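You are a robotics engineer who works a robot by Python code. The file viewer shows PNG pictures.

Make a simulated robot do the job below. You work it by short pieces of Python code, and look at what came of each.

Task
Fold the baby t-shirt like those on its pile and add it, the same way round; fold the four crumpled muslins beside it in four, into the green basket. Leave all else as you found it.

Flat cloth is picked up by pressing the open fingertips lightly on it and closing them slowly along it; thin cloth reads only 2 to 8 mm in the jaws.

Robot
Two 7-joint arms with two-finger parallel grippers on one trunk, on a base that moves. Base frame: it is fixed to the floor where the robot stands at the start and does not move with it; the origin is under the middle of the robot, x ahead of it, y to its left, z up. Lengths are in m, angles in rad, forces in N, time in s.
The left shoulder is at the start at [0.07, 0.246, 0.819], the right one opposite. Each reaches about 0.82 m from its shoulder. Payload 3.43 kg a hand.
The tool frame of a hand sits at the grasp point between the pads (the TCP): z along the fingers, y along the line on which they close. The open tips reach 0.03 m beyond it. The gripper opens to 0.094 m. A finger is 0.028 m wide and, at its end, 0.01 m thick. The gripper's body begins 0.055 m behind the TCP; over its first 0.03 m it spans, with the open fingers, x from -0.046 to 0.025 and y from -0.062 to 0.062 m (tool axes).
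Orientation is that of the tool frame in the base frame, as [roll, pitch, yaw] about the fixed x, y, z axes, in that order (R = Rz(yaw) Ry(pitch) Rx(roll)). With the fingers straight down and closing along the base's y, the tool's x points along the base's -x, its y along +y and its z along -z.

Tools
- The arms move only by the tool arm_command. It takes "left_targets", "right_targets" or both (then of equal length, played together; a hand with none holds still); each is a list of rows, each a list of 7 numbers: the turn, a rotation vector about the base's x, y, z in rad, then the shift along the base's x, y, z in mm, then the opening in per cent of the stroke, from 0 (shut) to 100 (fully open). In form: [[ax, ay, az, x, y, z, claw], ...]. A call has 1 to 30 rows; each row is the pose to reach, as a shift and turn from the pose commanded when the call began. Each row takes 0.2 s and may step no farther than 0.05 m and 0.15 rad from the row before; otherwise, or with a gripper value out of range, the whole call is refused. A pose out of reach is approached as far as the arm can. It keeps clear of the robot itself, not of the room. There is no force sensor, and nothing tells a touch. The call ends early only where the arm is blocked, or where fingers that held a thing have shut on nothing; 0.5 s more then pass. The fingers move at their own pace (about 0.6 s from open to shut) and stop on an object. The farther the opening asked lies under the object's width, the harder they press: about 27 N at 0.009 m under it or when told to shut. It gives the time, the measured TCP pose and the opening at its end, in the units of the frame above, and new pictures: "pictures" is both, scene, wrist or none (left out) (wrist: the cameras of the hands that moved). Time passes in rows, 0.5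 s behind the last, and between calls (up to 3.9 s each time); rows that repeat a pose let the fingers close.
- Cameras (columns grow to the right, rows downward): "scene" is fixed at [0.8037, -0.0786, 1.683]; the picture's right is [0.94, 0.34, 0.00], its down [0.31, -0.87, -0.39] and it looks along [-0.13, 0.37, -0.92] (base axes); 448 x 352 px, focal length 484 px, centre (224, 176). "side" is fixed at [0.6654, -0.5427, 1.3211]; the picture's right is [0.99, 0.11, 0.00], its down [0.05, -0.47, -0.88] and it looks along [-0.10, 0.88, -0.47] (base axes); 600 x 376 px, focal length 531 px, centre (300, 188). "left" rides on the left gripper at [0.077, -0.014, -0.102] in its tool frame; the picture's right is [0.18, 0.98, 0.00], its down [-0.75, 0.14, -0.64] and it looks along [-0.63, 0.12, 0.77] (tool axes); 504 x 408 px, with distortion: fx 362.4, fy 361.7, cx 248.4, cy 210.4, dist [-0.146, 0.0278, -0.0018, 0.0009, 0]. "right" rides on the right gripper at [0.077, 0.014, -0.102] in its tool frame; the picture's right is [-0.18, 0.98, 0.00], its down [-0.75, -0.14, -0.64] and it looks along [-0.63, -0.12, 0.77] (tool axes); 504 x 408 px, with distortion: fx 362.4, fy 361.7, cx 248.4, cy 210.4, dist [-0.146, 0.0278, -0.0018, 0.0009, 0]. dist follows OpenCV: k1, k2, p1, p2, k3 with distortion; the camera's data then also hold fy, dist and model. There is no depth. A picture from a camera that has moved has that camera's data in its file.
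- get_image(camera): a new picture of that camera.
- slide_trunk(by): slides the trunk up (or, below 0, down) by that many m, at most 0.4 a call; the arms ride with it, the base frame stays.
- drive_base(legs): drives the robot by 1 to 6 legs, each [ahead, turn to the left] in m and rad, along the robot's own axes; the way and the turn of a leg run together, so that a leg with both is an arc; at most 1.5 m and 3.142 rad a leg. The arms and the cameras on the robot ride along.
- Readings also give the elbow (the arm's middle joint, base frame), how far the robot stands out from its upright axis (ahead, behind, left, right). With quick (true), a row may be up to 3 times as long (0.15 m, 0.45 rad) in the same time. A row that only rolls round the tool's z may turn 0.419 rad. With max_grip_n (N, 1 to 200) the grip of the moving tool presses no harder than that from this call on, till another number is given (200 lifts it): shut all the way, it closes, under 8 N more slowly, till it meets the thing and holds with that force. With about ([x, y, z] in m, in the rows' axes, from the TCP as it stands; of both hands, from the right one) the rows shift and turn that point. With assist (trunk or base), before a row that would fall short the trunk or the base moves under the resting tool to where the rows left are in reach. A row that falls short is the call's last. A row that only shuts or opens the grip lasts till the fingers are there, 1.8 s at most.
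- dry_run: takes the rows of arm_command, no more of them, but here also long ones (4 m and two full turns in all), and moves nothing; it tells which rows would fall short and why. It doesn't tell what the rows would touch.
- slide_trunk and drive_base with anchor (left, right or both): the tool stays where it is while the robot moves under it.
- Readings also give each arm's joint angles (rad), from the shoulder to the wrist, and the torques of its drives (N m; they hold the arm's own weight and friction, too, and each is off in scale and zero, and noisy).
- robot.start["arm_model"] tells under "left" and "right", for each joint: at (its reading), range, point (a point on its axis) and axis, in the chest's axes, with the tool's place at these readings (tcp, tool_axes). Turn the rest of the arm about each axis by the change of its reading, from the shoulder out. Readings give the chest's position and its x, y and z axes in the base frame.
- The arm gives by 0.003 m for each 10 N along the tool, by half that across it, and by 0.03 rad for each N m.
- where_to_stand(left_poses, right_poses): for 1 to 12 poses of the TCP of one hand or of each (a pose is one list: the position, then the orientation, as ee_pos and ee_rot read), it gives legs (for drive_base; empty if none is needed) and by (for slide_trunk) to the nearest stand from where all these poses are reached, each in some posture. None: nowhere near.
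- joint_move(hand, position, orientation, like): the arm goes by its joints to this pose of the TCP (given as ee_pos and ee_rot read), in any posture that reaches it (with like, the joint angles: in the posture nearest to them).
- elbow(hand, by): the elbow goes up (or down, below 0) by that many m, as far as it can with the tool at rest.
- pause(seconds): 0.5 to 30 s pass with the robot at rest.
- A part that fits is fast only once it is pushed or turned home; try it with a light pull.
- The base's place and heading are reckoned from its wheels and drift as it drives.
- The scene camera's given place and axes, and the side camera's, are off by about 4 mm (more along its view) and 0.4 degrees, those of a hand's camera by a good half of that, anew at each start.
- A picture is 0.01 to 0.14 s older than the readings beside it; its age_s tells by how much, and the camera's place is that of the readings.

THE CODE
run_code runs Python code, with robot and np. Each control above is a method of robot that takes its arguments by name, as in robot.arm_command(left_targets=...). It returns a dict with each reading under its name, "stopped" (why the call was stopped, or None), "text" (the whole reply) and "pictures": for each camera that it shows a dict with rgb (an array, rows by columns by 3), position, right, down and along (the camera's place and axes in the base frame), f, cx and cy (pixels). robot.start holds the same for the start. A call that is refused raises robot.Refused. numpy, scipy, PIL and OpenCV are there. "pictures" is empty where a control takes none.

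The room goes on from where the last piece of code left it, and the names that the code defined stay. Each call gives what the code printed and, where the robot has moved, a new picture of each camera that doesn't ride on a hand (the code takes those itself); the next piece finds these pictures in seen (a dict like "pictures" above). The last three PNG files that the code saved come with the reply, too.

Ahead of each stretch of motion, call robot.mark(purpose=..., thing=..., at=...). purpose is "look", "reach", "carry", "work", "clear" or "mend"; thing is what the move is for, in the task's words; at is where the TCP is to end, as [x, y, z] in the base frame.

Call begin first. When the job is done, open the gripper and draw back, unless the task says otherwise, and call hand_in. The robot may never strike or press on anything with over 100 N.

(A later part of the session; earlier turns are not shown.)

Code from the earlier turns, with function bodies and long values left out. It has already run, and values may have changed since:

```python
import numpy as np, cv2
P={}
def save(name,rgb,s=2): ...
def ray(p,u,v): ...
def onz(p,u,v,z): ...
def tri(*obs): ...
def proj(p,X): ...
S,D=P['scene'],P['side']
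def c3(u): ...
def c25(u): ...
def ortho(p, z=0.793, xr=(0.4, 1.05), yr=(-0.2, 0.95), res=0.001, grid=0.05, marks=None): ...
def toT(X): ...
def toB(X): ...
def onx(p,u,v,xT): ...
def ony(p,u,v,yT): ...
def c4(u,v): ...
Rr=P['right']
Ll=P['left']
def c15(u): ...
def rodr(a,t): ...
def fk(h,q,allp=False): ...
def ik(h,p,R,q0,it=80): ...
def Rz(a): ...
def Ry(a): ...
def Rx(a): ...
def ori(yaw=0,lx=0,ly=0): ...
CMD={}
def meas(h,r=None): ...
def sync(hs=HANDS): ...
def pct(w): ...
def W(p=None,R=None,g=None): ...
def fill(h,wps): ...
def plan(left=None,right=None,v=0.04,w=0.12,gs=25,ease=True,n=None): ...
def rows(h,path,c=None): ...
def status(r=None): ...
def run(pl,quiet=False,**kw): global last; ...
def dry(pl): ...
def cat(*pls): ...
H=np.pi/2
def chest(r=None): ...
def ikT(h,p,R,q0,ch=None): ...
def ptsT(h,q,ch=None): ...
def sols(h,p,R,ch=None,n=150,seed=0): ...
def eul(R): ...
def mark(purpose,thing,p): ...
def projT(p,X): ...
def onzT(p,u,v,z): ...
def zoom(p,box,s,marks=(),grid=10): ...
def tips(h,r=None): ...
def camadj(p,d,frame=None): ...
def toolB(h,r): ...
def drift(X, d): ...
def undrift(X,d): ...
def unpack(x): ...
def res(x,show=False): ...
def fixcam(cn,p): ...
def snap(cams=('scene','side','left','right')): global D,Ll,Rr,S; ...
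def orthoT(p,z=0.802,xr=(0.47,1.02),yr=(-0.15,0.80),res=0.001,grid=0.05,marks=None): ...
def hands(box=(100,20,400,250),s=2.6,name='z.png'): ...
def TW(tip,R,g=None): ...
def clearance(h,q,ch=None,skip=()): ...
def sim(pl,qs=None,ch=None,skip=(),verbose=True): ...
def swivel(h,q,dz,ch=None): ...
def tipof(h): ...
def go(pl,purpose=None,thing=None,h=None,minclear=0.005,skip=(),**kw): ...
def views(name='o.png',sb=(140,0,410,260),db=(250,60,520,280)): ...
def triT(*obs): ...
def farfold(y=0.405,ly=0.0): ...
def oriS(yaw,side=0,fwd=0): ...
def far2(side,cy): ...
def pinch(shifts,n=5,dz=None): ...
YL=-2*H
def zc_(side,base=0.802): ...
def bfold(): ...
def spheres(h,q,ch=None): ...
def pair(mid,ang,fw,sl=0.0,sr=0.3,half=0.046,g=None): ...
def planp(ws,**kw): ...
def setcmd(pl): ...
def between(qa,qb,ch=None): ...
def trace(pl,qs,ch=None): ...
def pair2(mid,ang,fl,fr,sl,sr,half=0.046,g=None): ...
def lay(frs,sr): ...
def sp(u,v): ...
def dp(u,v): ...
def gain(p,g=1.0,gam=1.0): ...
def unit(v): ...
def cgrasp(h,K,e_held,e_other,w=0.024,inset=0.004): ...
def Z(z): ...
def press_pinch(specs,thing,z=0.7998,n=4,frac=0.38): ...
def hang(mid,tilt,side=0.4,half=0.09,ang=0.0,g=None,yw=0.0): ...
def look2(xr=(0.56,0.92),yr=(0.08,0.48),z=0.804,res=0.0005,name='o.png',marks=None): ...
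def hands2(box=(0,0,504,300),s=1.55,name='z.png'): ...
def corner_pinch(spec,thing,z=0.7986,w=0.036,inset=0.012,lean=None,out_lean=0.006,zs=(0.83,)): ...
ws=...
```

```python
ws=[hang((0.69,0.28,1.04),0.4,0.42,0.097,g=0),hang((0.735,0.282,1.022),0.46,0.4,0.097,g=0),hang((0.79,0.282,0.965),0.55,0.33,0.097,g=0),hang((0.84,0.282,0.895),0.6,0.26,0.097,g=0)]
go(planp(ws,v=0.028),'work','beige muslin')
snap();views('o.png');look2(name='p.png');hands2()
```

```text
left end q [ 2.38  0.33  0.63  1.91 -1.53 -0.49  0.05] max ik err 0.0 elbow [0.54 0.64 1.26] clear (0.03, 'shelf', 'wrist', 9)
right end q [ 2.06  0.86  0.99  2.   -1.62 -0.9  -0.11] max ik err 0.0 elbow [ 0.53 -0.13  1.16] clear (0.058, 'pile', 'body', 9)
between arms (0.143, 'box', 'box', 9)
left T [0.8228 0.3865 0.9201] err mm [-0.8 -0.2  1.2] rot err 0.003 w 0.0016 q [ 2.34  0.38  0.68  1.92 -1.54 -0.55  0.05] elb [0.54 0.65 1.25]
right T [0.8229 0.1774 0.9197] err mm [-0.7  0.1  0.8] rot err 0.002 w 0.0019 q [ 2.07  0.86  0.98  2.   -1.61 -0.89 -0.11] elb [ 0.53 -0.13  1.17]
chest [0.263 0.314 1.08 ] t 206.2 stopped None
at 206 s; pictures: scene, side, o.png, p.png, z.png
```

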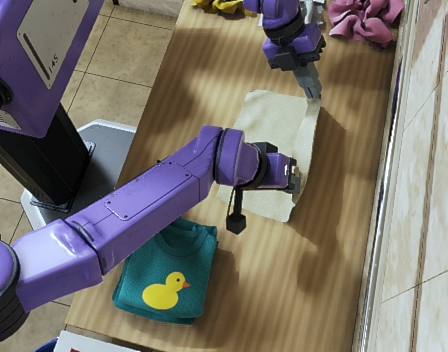

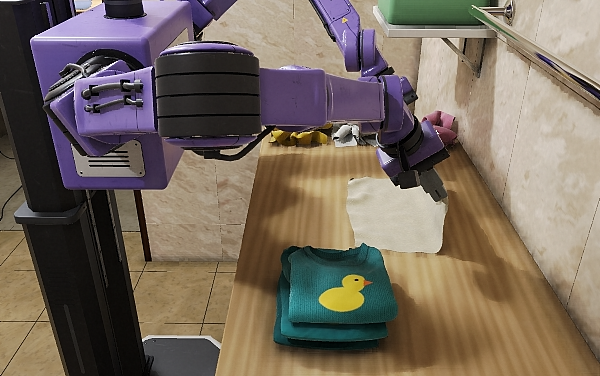

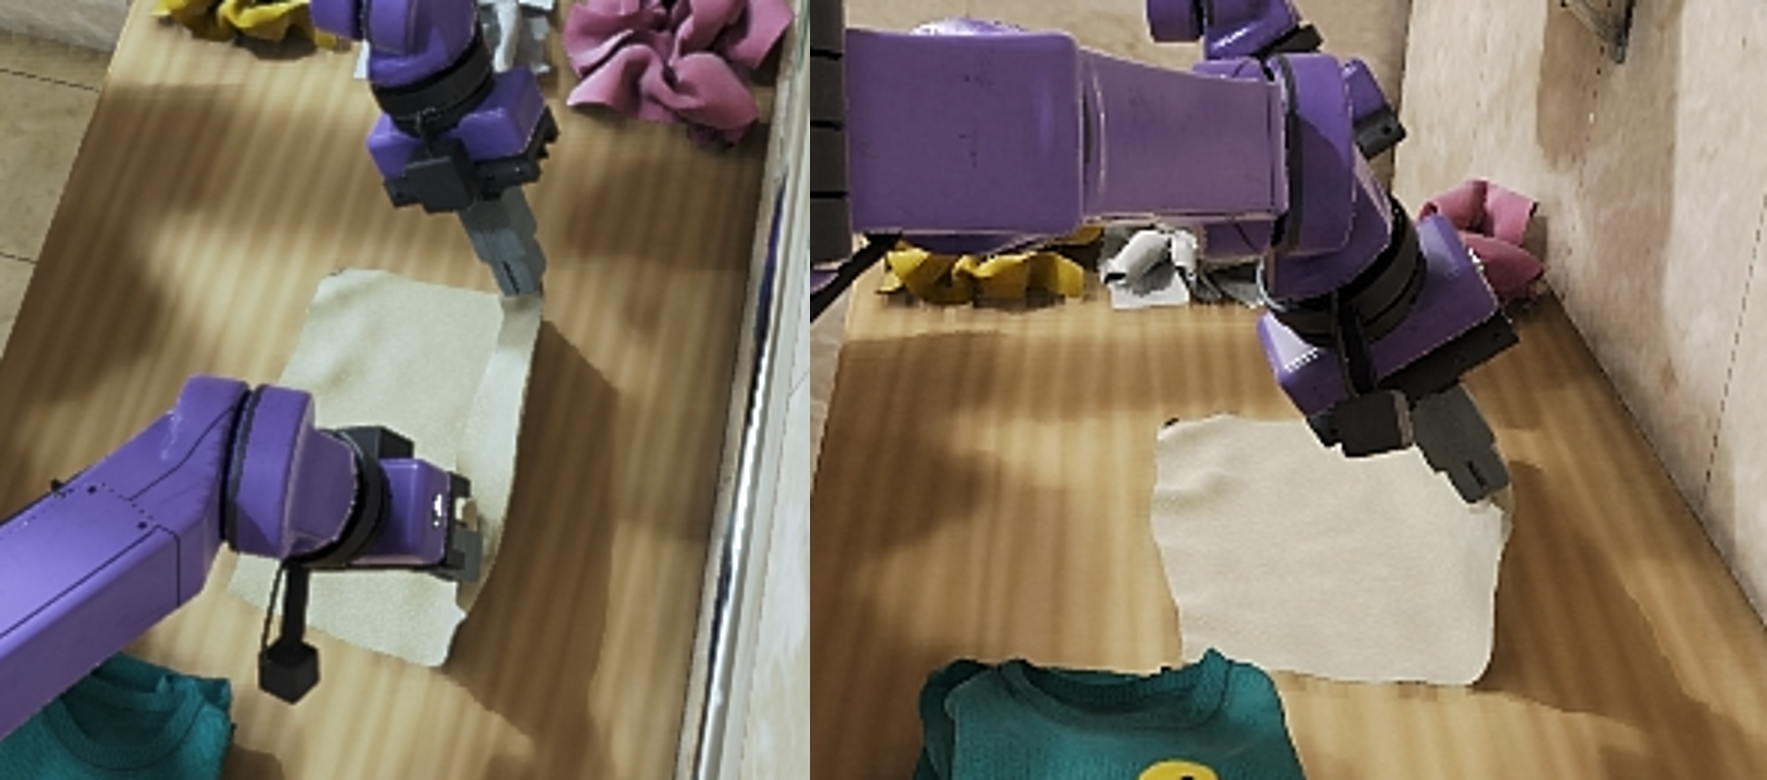

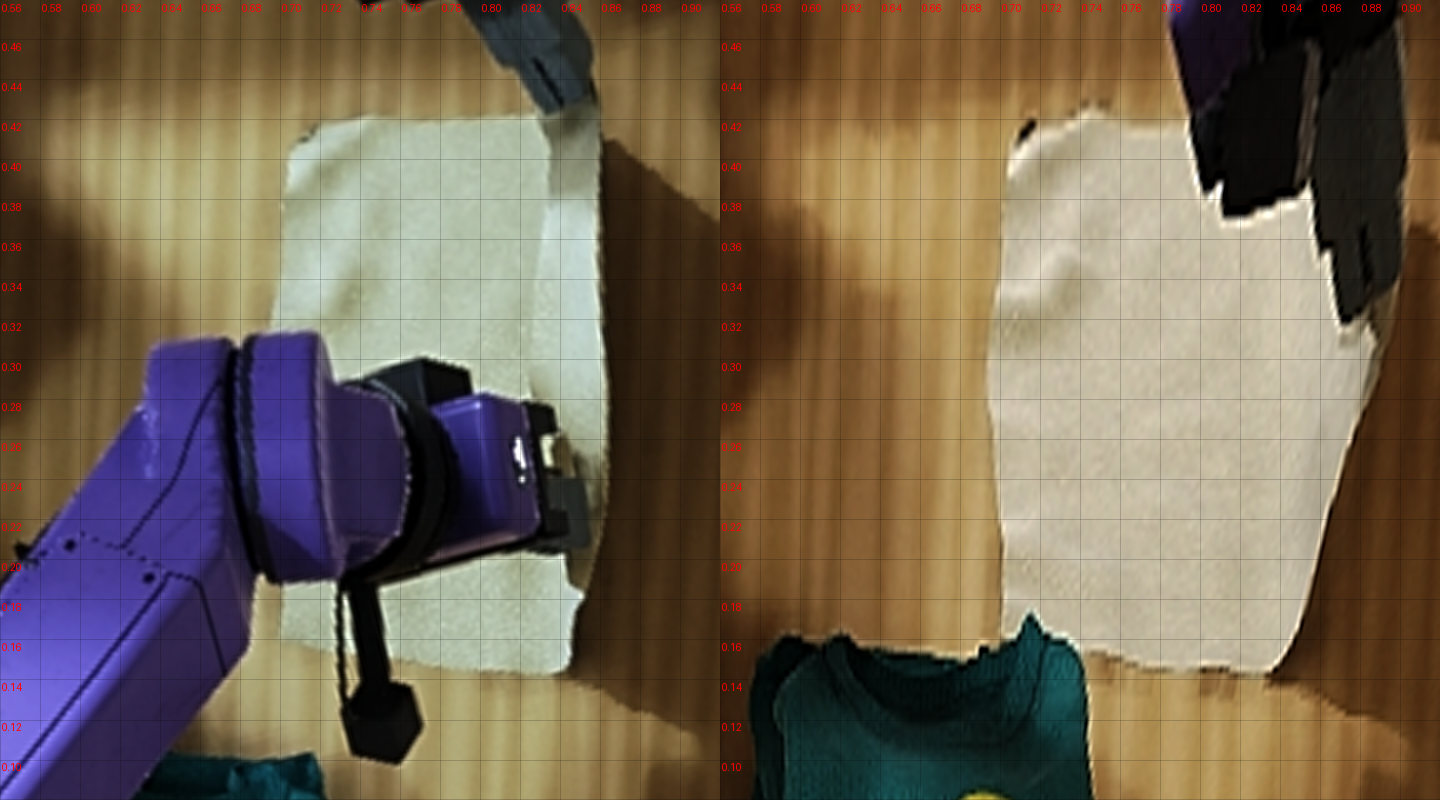

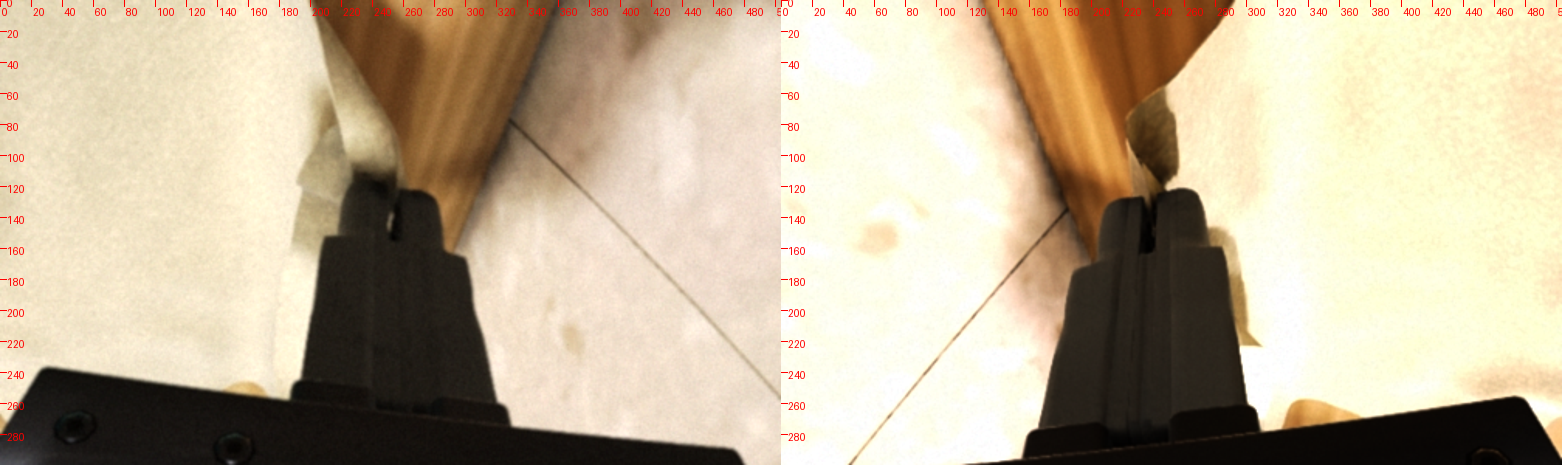

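```python
acc={}
for cn in ('scene','side'):
    ims=[np.asarray(robot.get_image(camera=cn)['pictures'][cn]['rgb']).astype(float) for _ in range(4)]
    q=dict(P[cn]);q['rgb']=np.mean(ims,0);acc[cn]=q
save('o.png',np.hstack([zoom(gain(acc['scene'],1.2,1.3),(230,75,280,125),14,grid=10),zoom(gain(acc['side'],1.1,1.5),(335,160,385,210),14,grid=10)]),1)
save('z.png',np.hstack([gain(Ll,1,2.5)['rgb'],gain(Rr,1,4)['rgb']]),1.6)
```

```text
at 210 s; pictures: o.png, z.png
```

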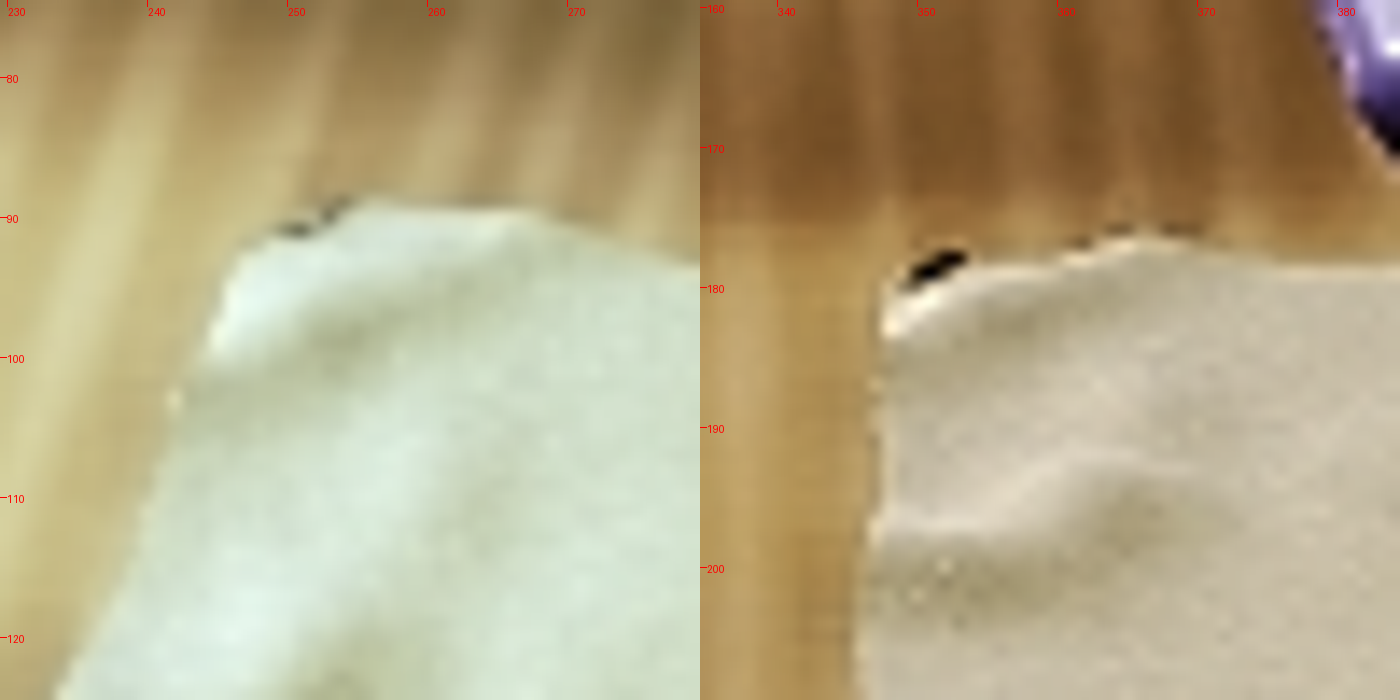

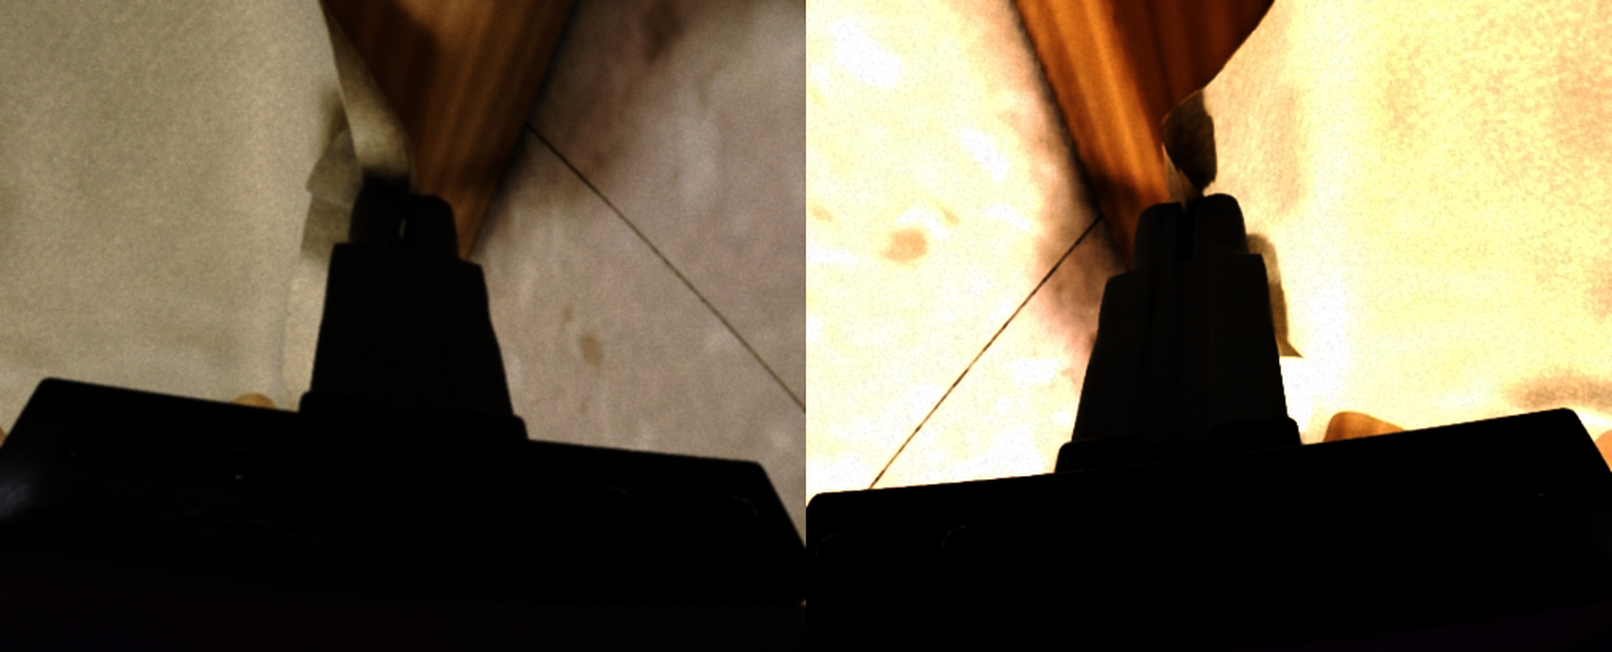

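```python
ws=[hang((0.80,0.284,0.888),0.42,0.17,0.099,g=0,yw=0.25),hang((0.76,0.286,0.866),0.18,0.07,0.101,g=0,yw=0.55),hang((0.724,0.287,0.836),-0.08,0.0,0.102,g=0,yw=0.75)]
go(planp(ws,v=0.022),'work','beige muslin')
snap();views('o.png');look2(name='p.png');hands2()
```

```text
left end q [ 2.11  0.34  0.88  1.75 -0.65 -1.29 -0.92] max ik err 0.0 elbow [0.58 0.64 1.21] clear (0.034, 'shelf', 'wrist', 0)
right end q [ 2.02  0.63  0.99  1.85 -0.8  -1.45 -0.85] max ik err 0.0 elbow [ 0.57 -0.08  1.17] clear (0.048, 'pile', 'body', 9)
between arms (0.079, 'body', 'body', 9)
left T [0.7263 0.3883 0.8674] err mm [-0.1 -0.7  1.5] rot err 0.001 w 0.0016 q [ 2.11  0.34  0.88  1.75 -0.65 -1.29 -0.91] elb [0.58 0.64 1.21]
right T [0.7262 0.1845 0.8664] err mm [-0.2 -0.5  0.5] rot err 0.005 w 0.0019 q [ 2.02  0.63  0.98  1.86 -0.79 -1.45 -0.86] elb [ 0.57 -0.08  1.17]
chest [0.263 0.314 1.08 ] t 212.6 stopped None
at 213 s; pictures: scene, side, o.png, p.png, z.png
```

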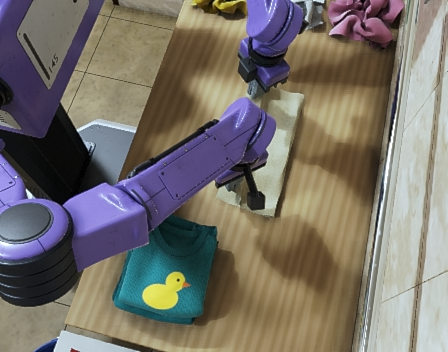

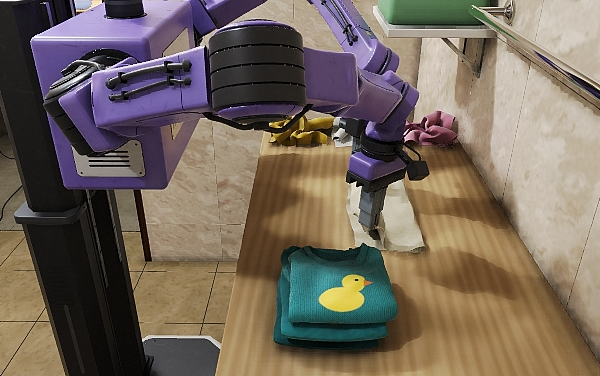

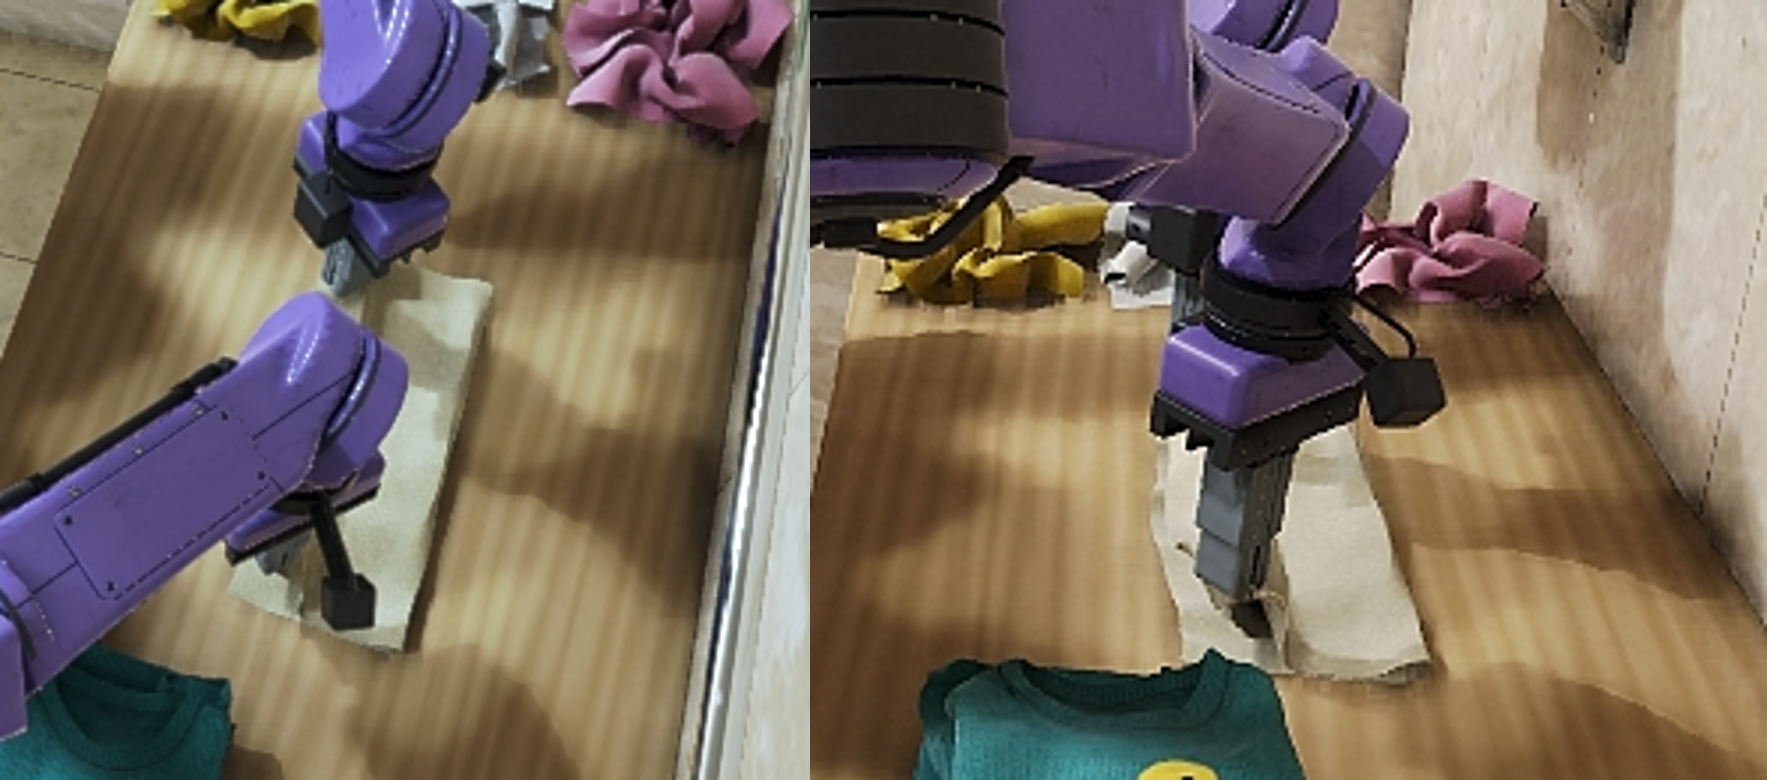

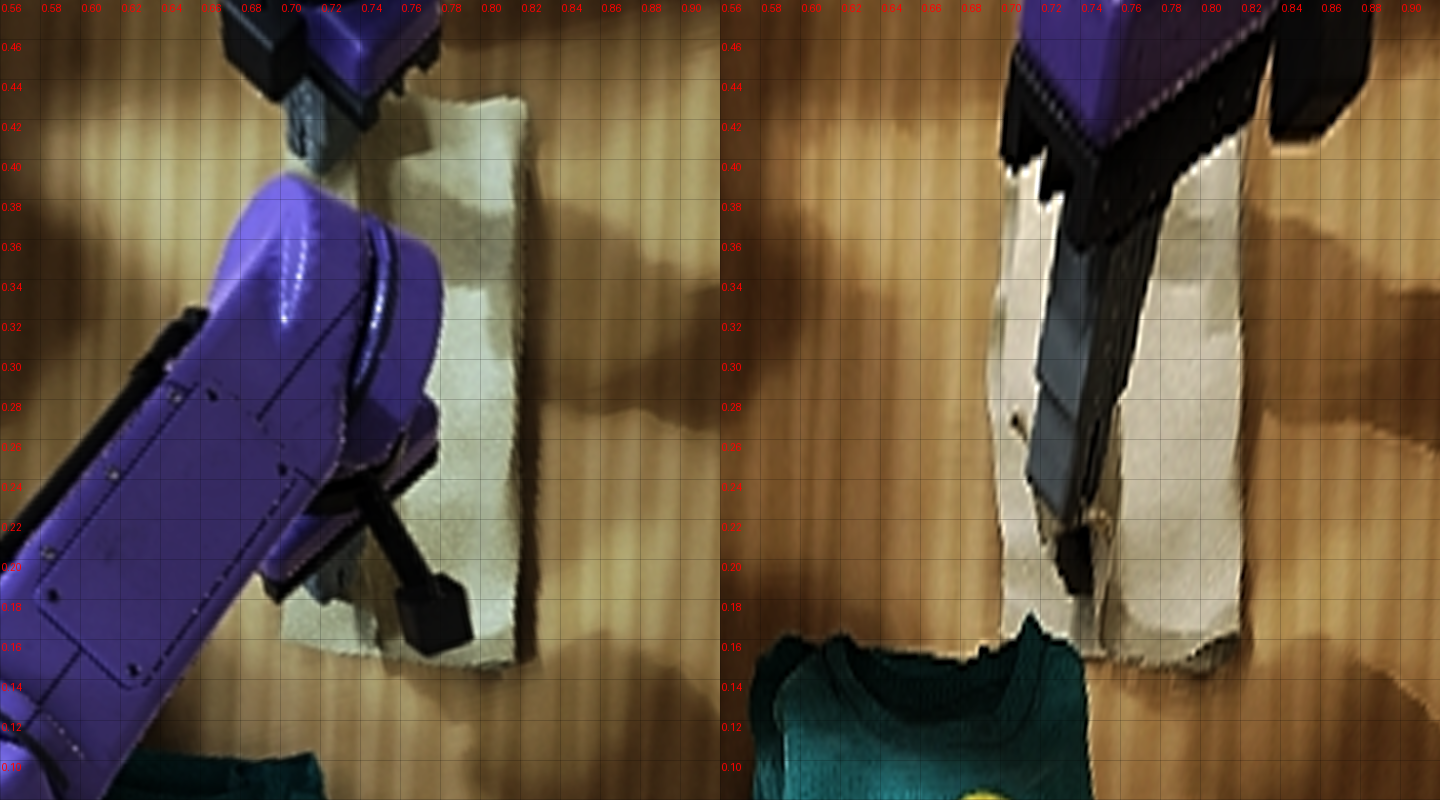

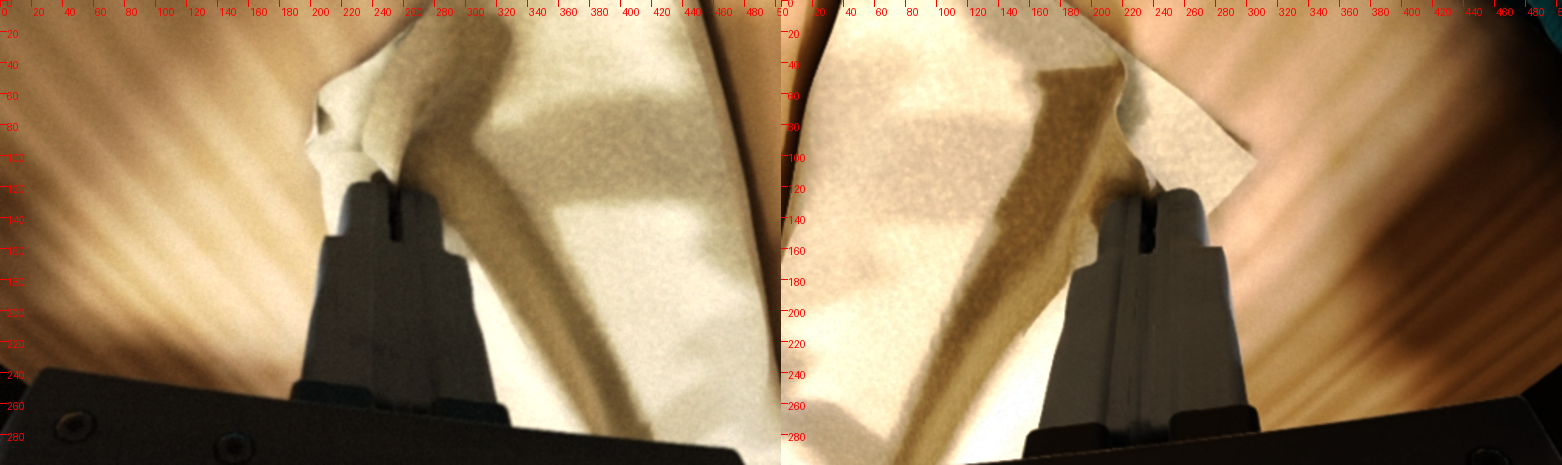

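```python
ws=[hang((0.765,0.286,0.872),0.2,0.07,0.101,g=0,yw=0.55),hang((0.81,0.285,0.897),0.45,0.16,0.1,g=0,yw=0.3),hang((0.845,0.285,0.89),0.6,0.2,0.099,g=0,yw=0.2)]
p1=planp(ws,v=0.03);keep=dict(CMD);setcmd(p1)
ws=[hang((0.805,0.285,0.873),0.4,0.14,0.1,g=0,yw=0.35),hang((0.768,0.286,0.843),0.15,0.05,0.101,g=0,yw=0.6),hang((0.742,0.287,0.822),-0.06,0.0,0.102,g=0,yw=0.75)]
p2=planp(ws,v=0.022);CMD.update(keep)
go(cat(p1,p2),'mend','beige muslin')
snap();views('o.png');look2(name='p.png');hands2()
```

```text
left end q [ 2.08  0.31  0.85  1.69 -0.67 -1.25 -0.96] max ik err 0.0001 elbow [0.59 0.63 1.2 ] clear (0.028, 'shelf', 'fore', 16)
right end q [ 1.99  0.59  0.96  1.79 -0.83 -1.4  -0.9 ] max ik err 0.0 elbow [ 0.58 -0.07  1.17] clear (0.038, 'pile', 'body', 16)
between arms (0.079, 'body', 'body', 16)
left T [0.7431 0.3886 0.8529] err mm [-0.7 -0.4  1. ] rot err 0.007 w 0.0016 q [ 2.07  0.32  0.87  1.69 -0.67 -1.26 -0.95] elb [0.59 0.63 1.2 ]
right T [0.7434 0.1842 0.8531] err mm [-0.4 -0.8  1.2] rot err 0.005 w 0.0019 q [ 1.99  0.6   0.97  1.79 -0.83 -1.42 -0.89] elb [ 0.57 -0.07  1.17]
chest [0.263 0.314 1.079] t 216.6 stopped None
at 217 s; pictures: scene, side, o.png, p.png, z.png
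```

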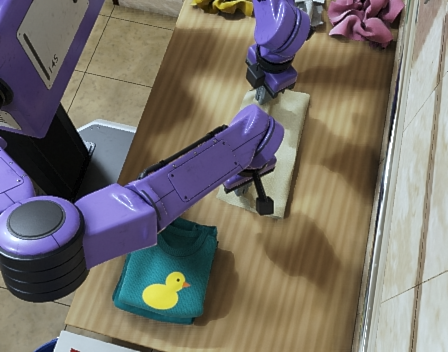

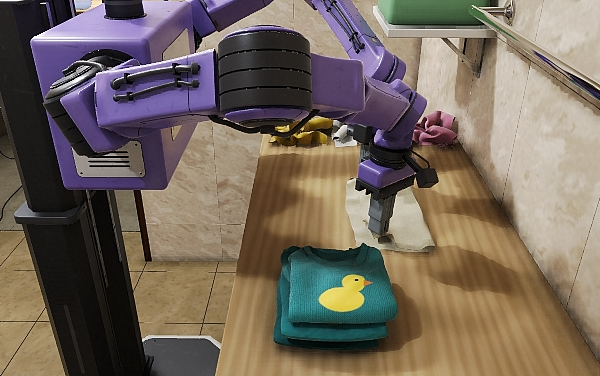

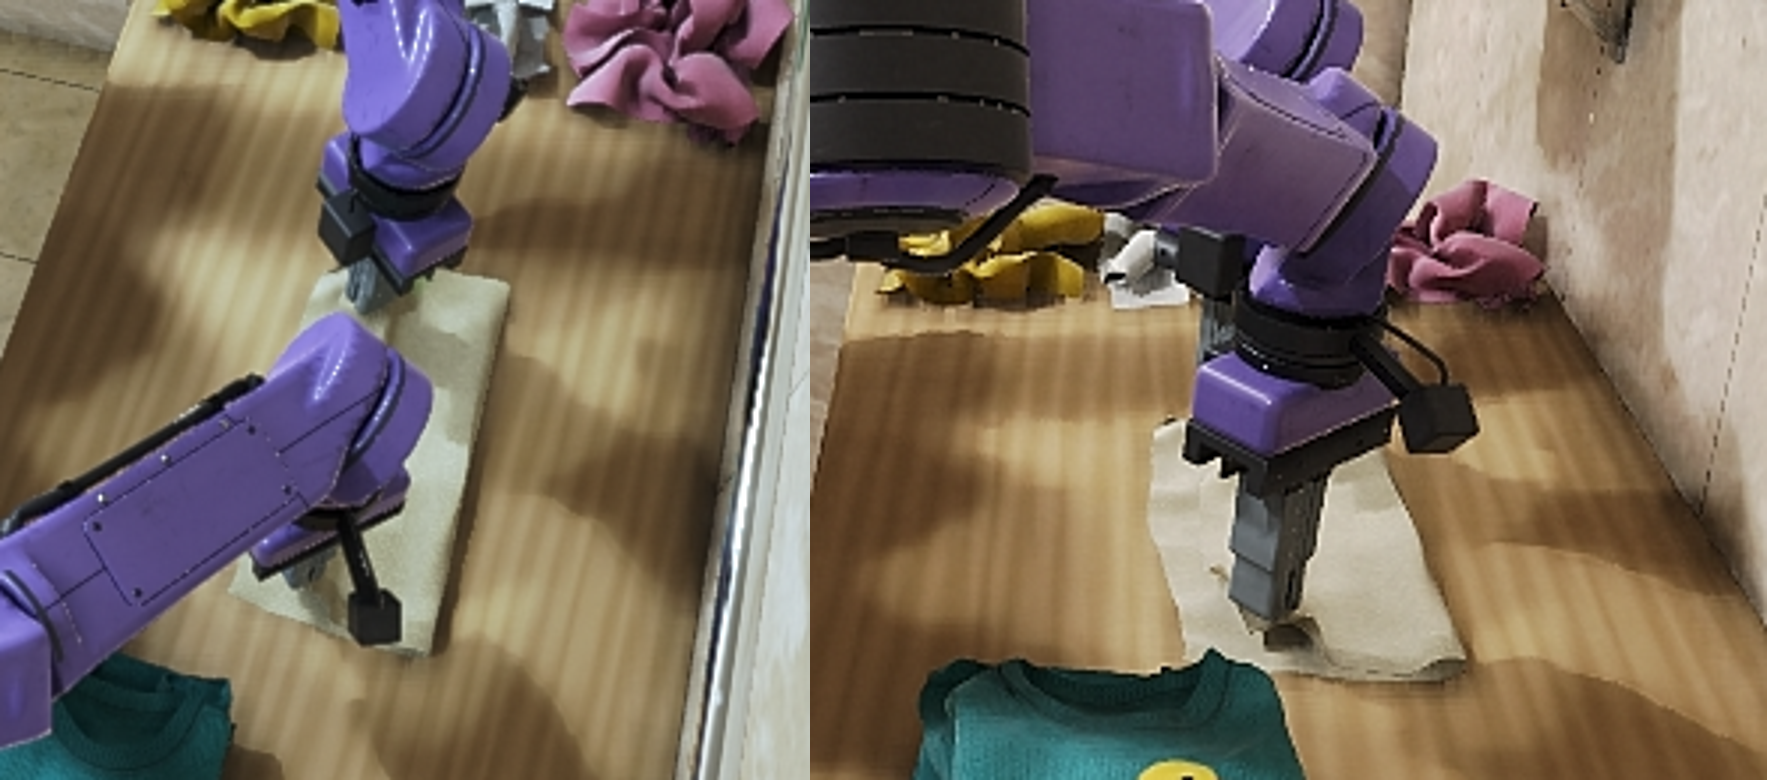

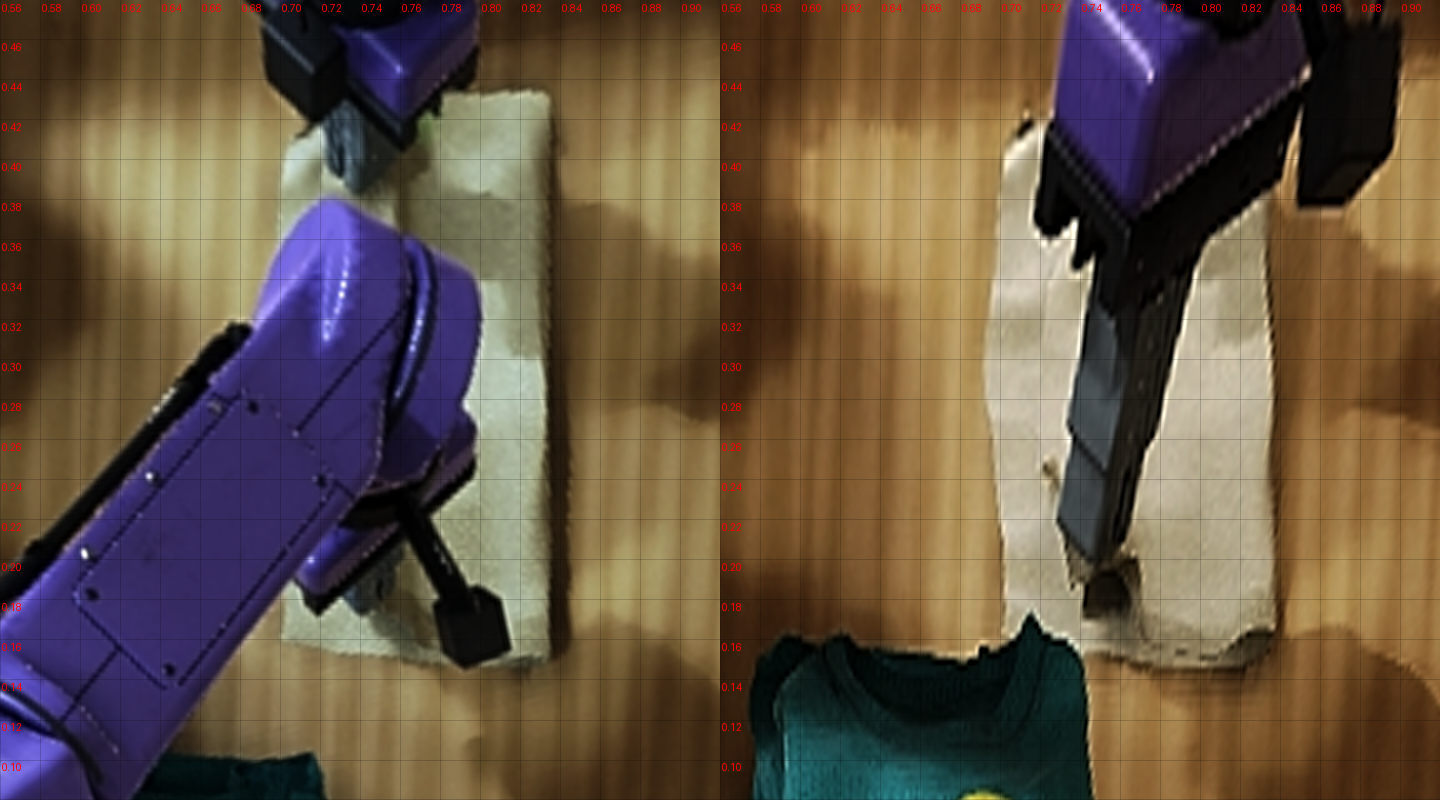

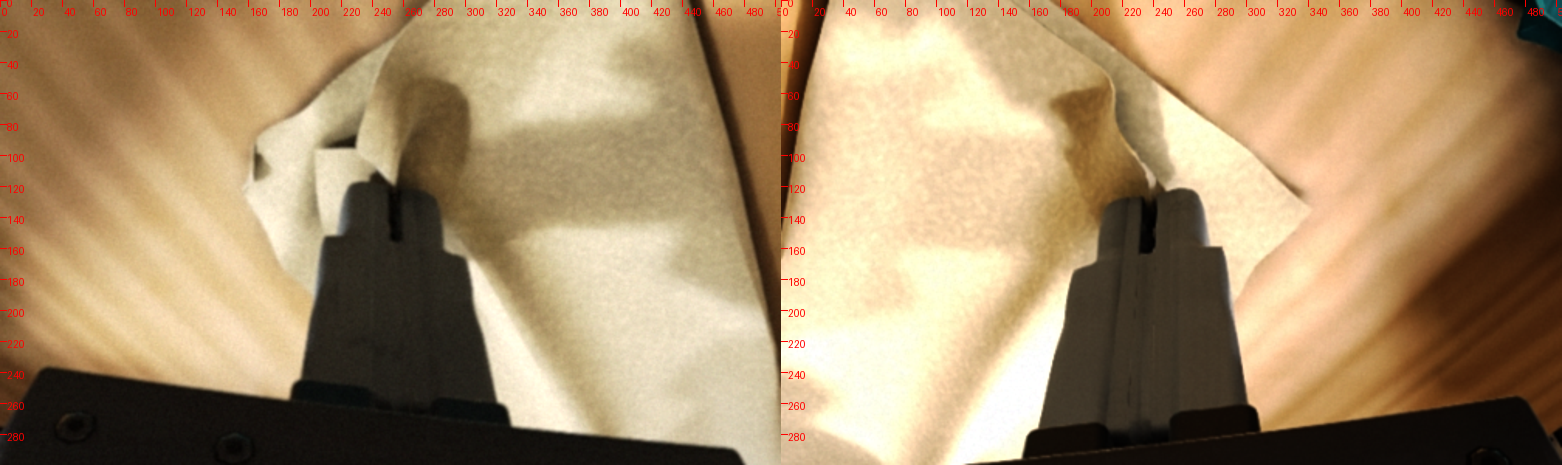

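```python
def unpinch(ds,w=0.042,n=5,frac=0.5):
    pl={}
    for h,d in ds.items():
        p,R,g0=CMD[h];s=-np.array(d,float)*frac*w;x=[]
        for i in range(1,n+2):
            x.append((p+s*min(i/n,1),R,w/0.00094*max(i-1,0)/n))
        pl[h]=x
    return pl
print(onzT(Ll,203,96,0.812),onzT(Ll,158,110,0.803),onzT(Rr,342,132,0.802))
dL=unit([0.72,-0.69,0]);dR=unit([0.71,0.70,0])
RL=ori(-H-0.75,-0.004,0.004);RR=ori(H+0.77,-0.004,-0.004)
p1=plan(left=[TW((0.732,0.389,0.809),RL,0),TW((0.729,0.389,0.801),RL,0)],right=[TW((0.732,0.185,0.809),RR,0),TW((0.730,0.185,0.801),RR,0)],v=0.009,ease=False)
keep=dict(CMD);setcmd(p1)
p2=unpinch({'left':dL,'right':dR});setcmd(p2)
tl,tr=tipof('left'),tipof('right')
p3=plan(left=[TW(tl+Z(0.015),RL),TW(tl+[-0.005,0.005,0.07],ori(-H-0.75,0.1,0))],right=[TW(tr+Z(0.015),RR),TW(tr+[-0.005,0.0,0.07],ori(H+0.77,0.1,0))],v=0.03,ease=False)
CMD.update(keep)
go(cat(p1,p2,p3),'work','beige muslin')
snap();views('o.png');look2(name='p.png');hands2()
```

```text
[0.73482082 0.4138641  0.812     ] [0.70939903 0.41682912 0.803     ] [0.70005909 0.1615629  0.802     ]
left end q [ 2.31  0.44  0.83  2.   -0.82 -1.16 -0.8 ] max ik err 0.0001 elbow [0.54 0.67 1.25] clear (0.036, 'shelf', 'fore', 0)
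right end q [ 2.18  0.75  0.95  2.09 -0.96 -1.4  -0.75] max ik err 0.0001 elbow [ 0.53 -0.11  1.2 ] clear (0.013, 'pile', 'body', 7)
between arms (0.077, 'body', 'body', 1)
left T [0.7052 0.4086 0.9011] err mm [-0.6  0.1  0.2] rot err 0.001 w 0.0419 q [ 2.32  0.44  0.83  2.   -0.82 -1.17 -0.8 ] elb [0.54 0.67 1.25]
right T [0.7066 0.1699 0.9009] err mm [-0.5 -0.4  0. ] rot err 0.003 w 0.0422 q [ 2.18  0.76  0.96  2.09 -0.96 -1.41 -0.74] elb [ 0.53 -0.11  1.19]
chest [0.263 0.314 1.079] t 219.9 stopped None
at 220 s; pictures: scene, side, o.png, p.png, z.png
```

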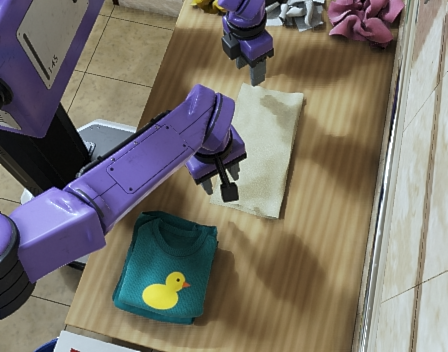

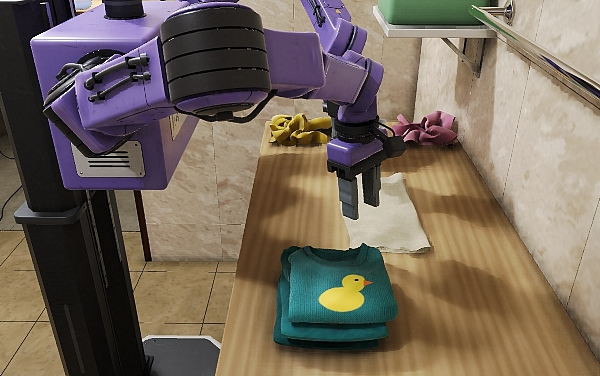

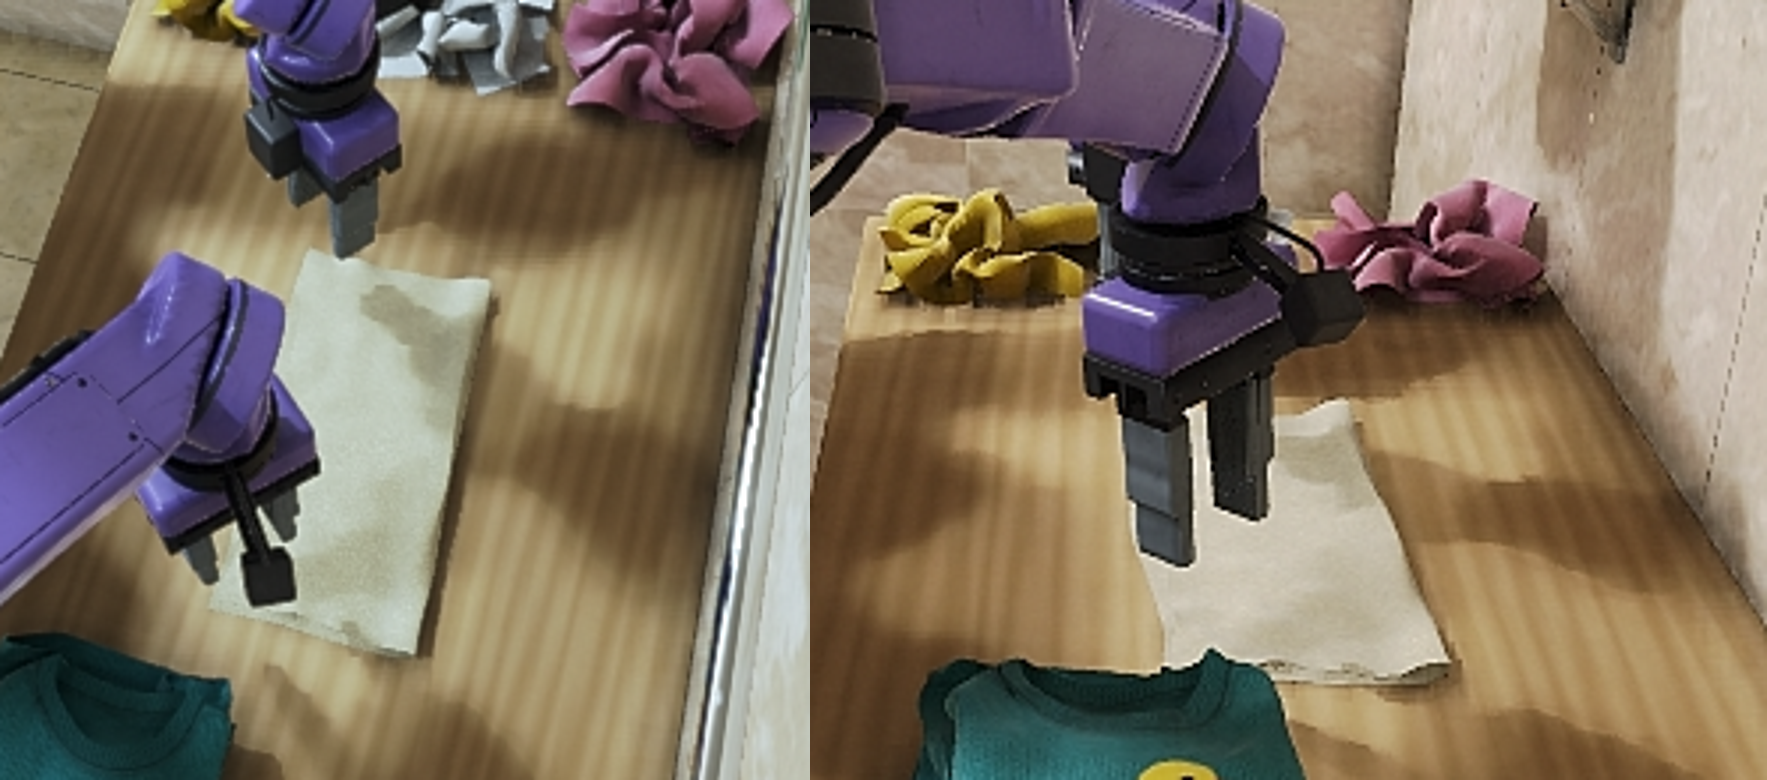

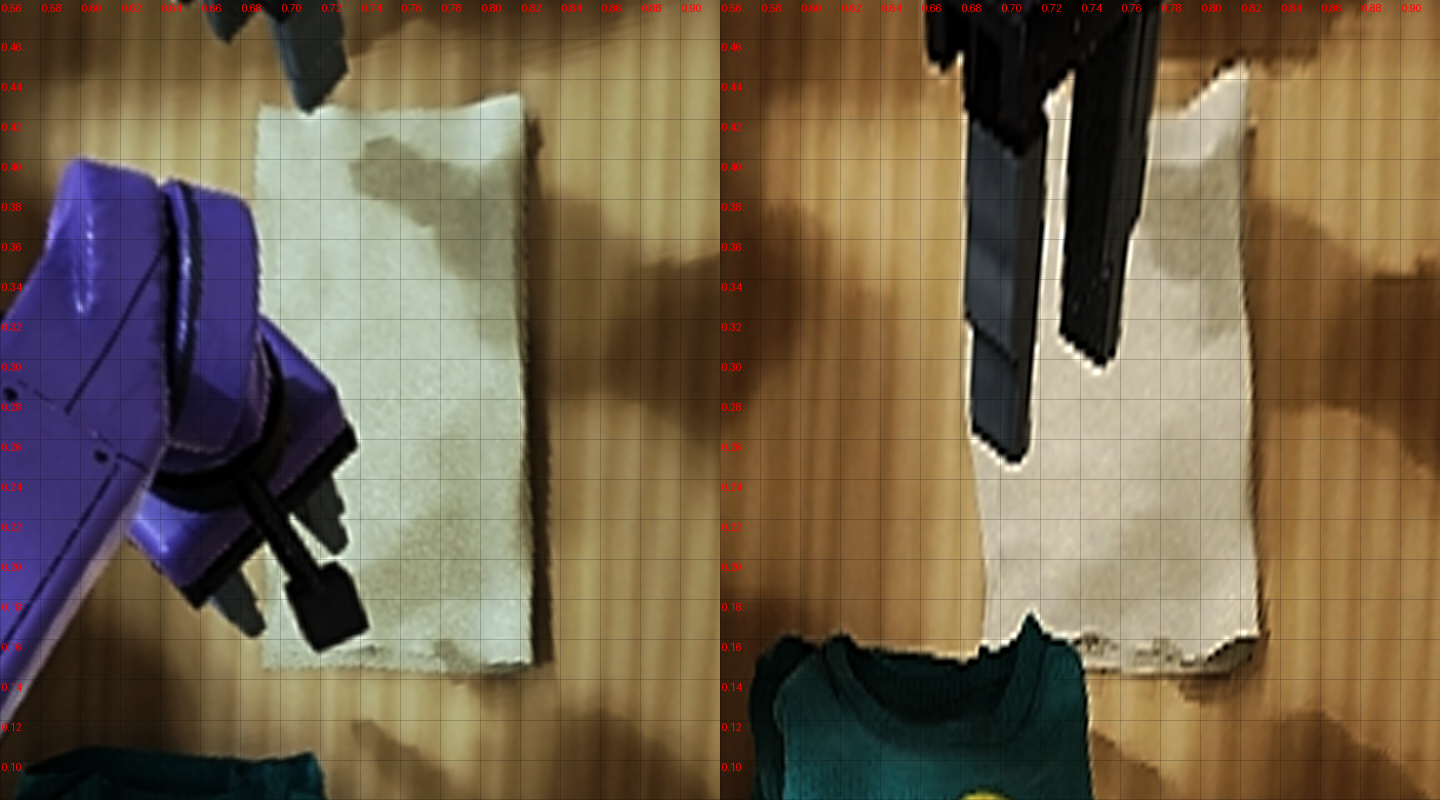

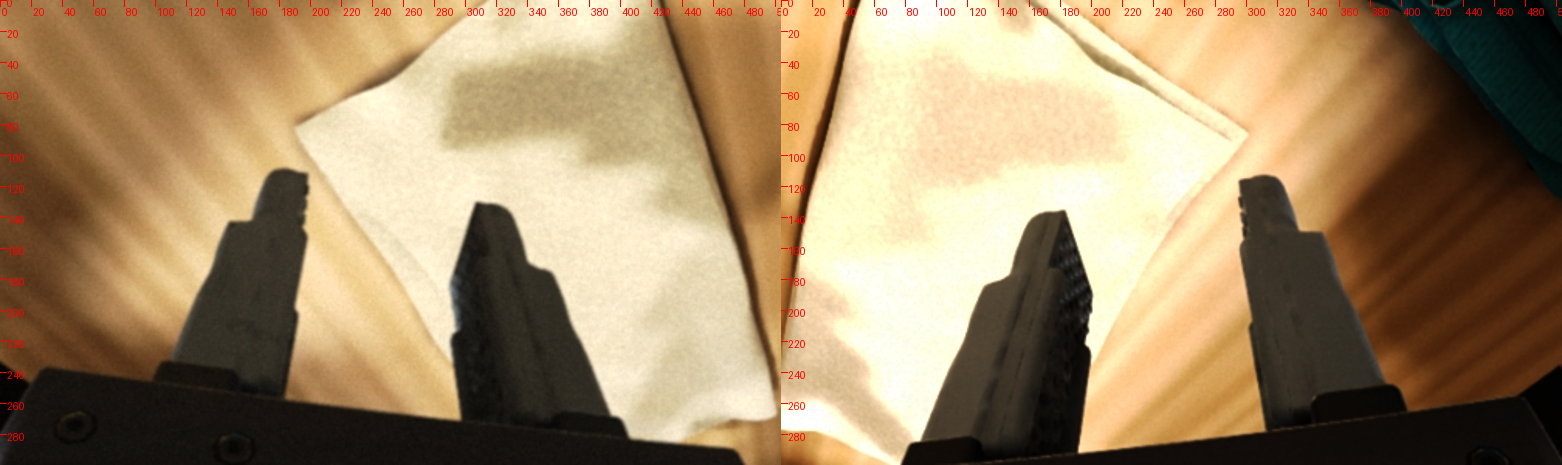

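```python
c=np.array([0.751,0.2875,0]);Rm=ori(YL+0.016);gw=0.05/0.00094
pl=plan(left=[TW((0.73,0.34,0.875),ori(-2.75,0.04,0),gw),TW(c+Z(0.835),Rm,gw),TW(c+Z(0.809),Rm,gw)],
        right=[TW((0.66,0.10,0.96),ori(H+0.4,0.2,0.12),38),TW((0.60,0.04,1.0),ori(H+0.1,0.3,0.2),38),TW((0.595,0.035,1.003),ori(H+0.1,0.3,0.2),38)],v=0.04)
go(pl,'reach','beige muslin',h='left')
p2=plan(left=[TW(c+Z(0.7996),Rm)],v=0.005,ease=False);keep=dict(CMD);setcmd(p2)
p3=pinch({'left':(0,0,0)},n=7);CMD.update(keep)
go(cat(p2,p3),'reach','beige muslin')
snap();views('o.png');hands2()
```

```text
left end q [ 1.88  0.09  1.06  1.47 -0.79 -1.36 -1.55] max ik err 0.0 elbow [0.61 0.57 1.15] clear (0.053, 'shelf', 'cam', 0)
right end q [ 2.94  1.79  0.83  2.48 -0.49 -2.23  0.  ] max ik err 0.0129 elbow [ 0.35 -0.22  1.03] clear (0.087, 'pile', 'body', 0)
between arms (0.117, 'body', 'body', 0)
Traceback (most recent call last):
  File "code105", line 4, in <module>
    go(pl,'reach','beige muslin',h='left')
    ~~^^^^^^^^^^^^^^^^^^^^^^^^^^^^^^^^^^^^
  File "code26", line 7, in go
    raise RuntimeError('NOT RUN: %s clear %s'%(d['text'],w_))
RuntimeError: NOT RUN: right hand would fall short: row 8, 9 (row 8: joint 4 at its end (1 is at the shoulder); short by 0.009 m and 0.035 rad; the last pose is in reach with the trunk moved by -0.05 m; with assist the robot looks for a place from which the rows are in reach) clear 0.053
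at 220 s; pictures: scene, side
```

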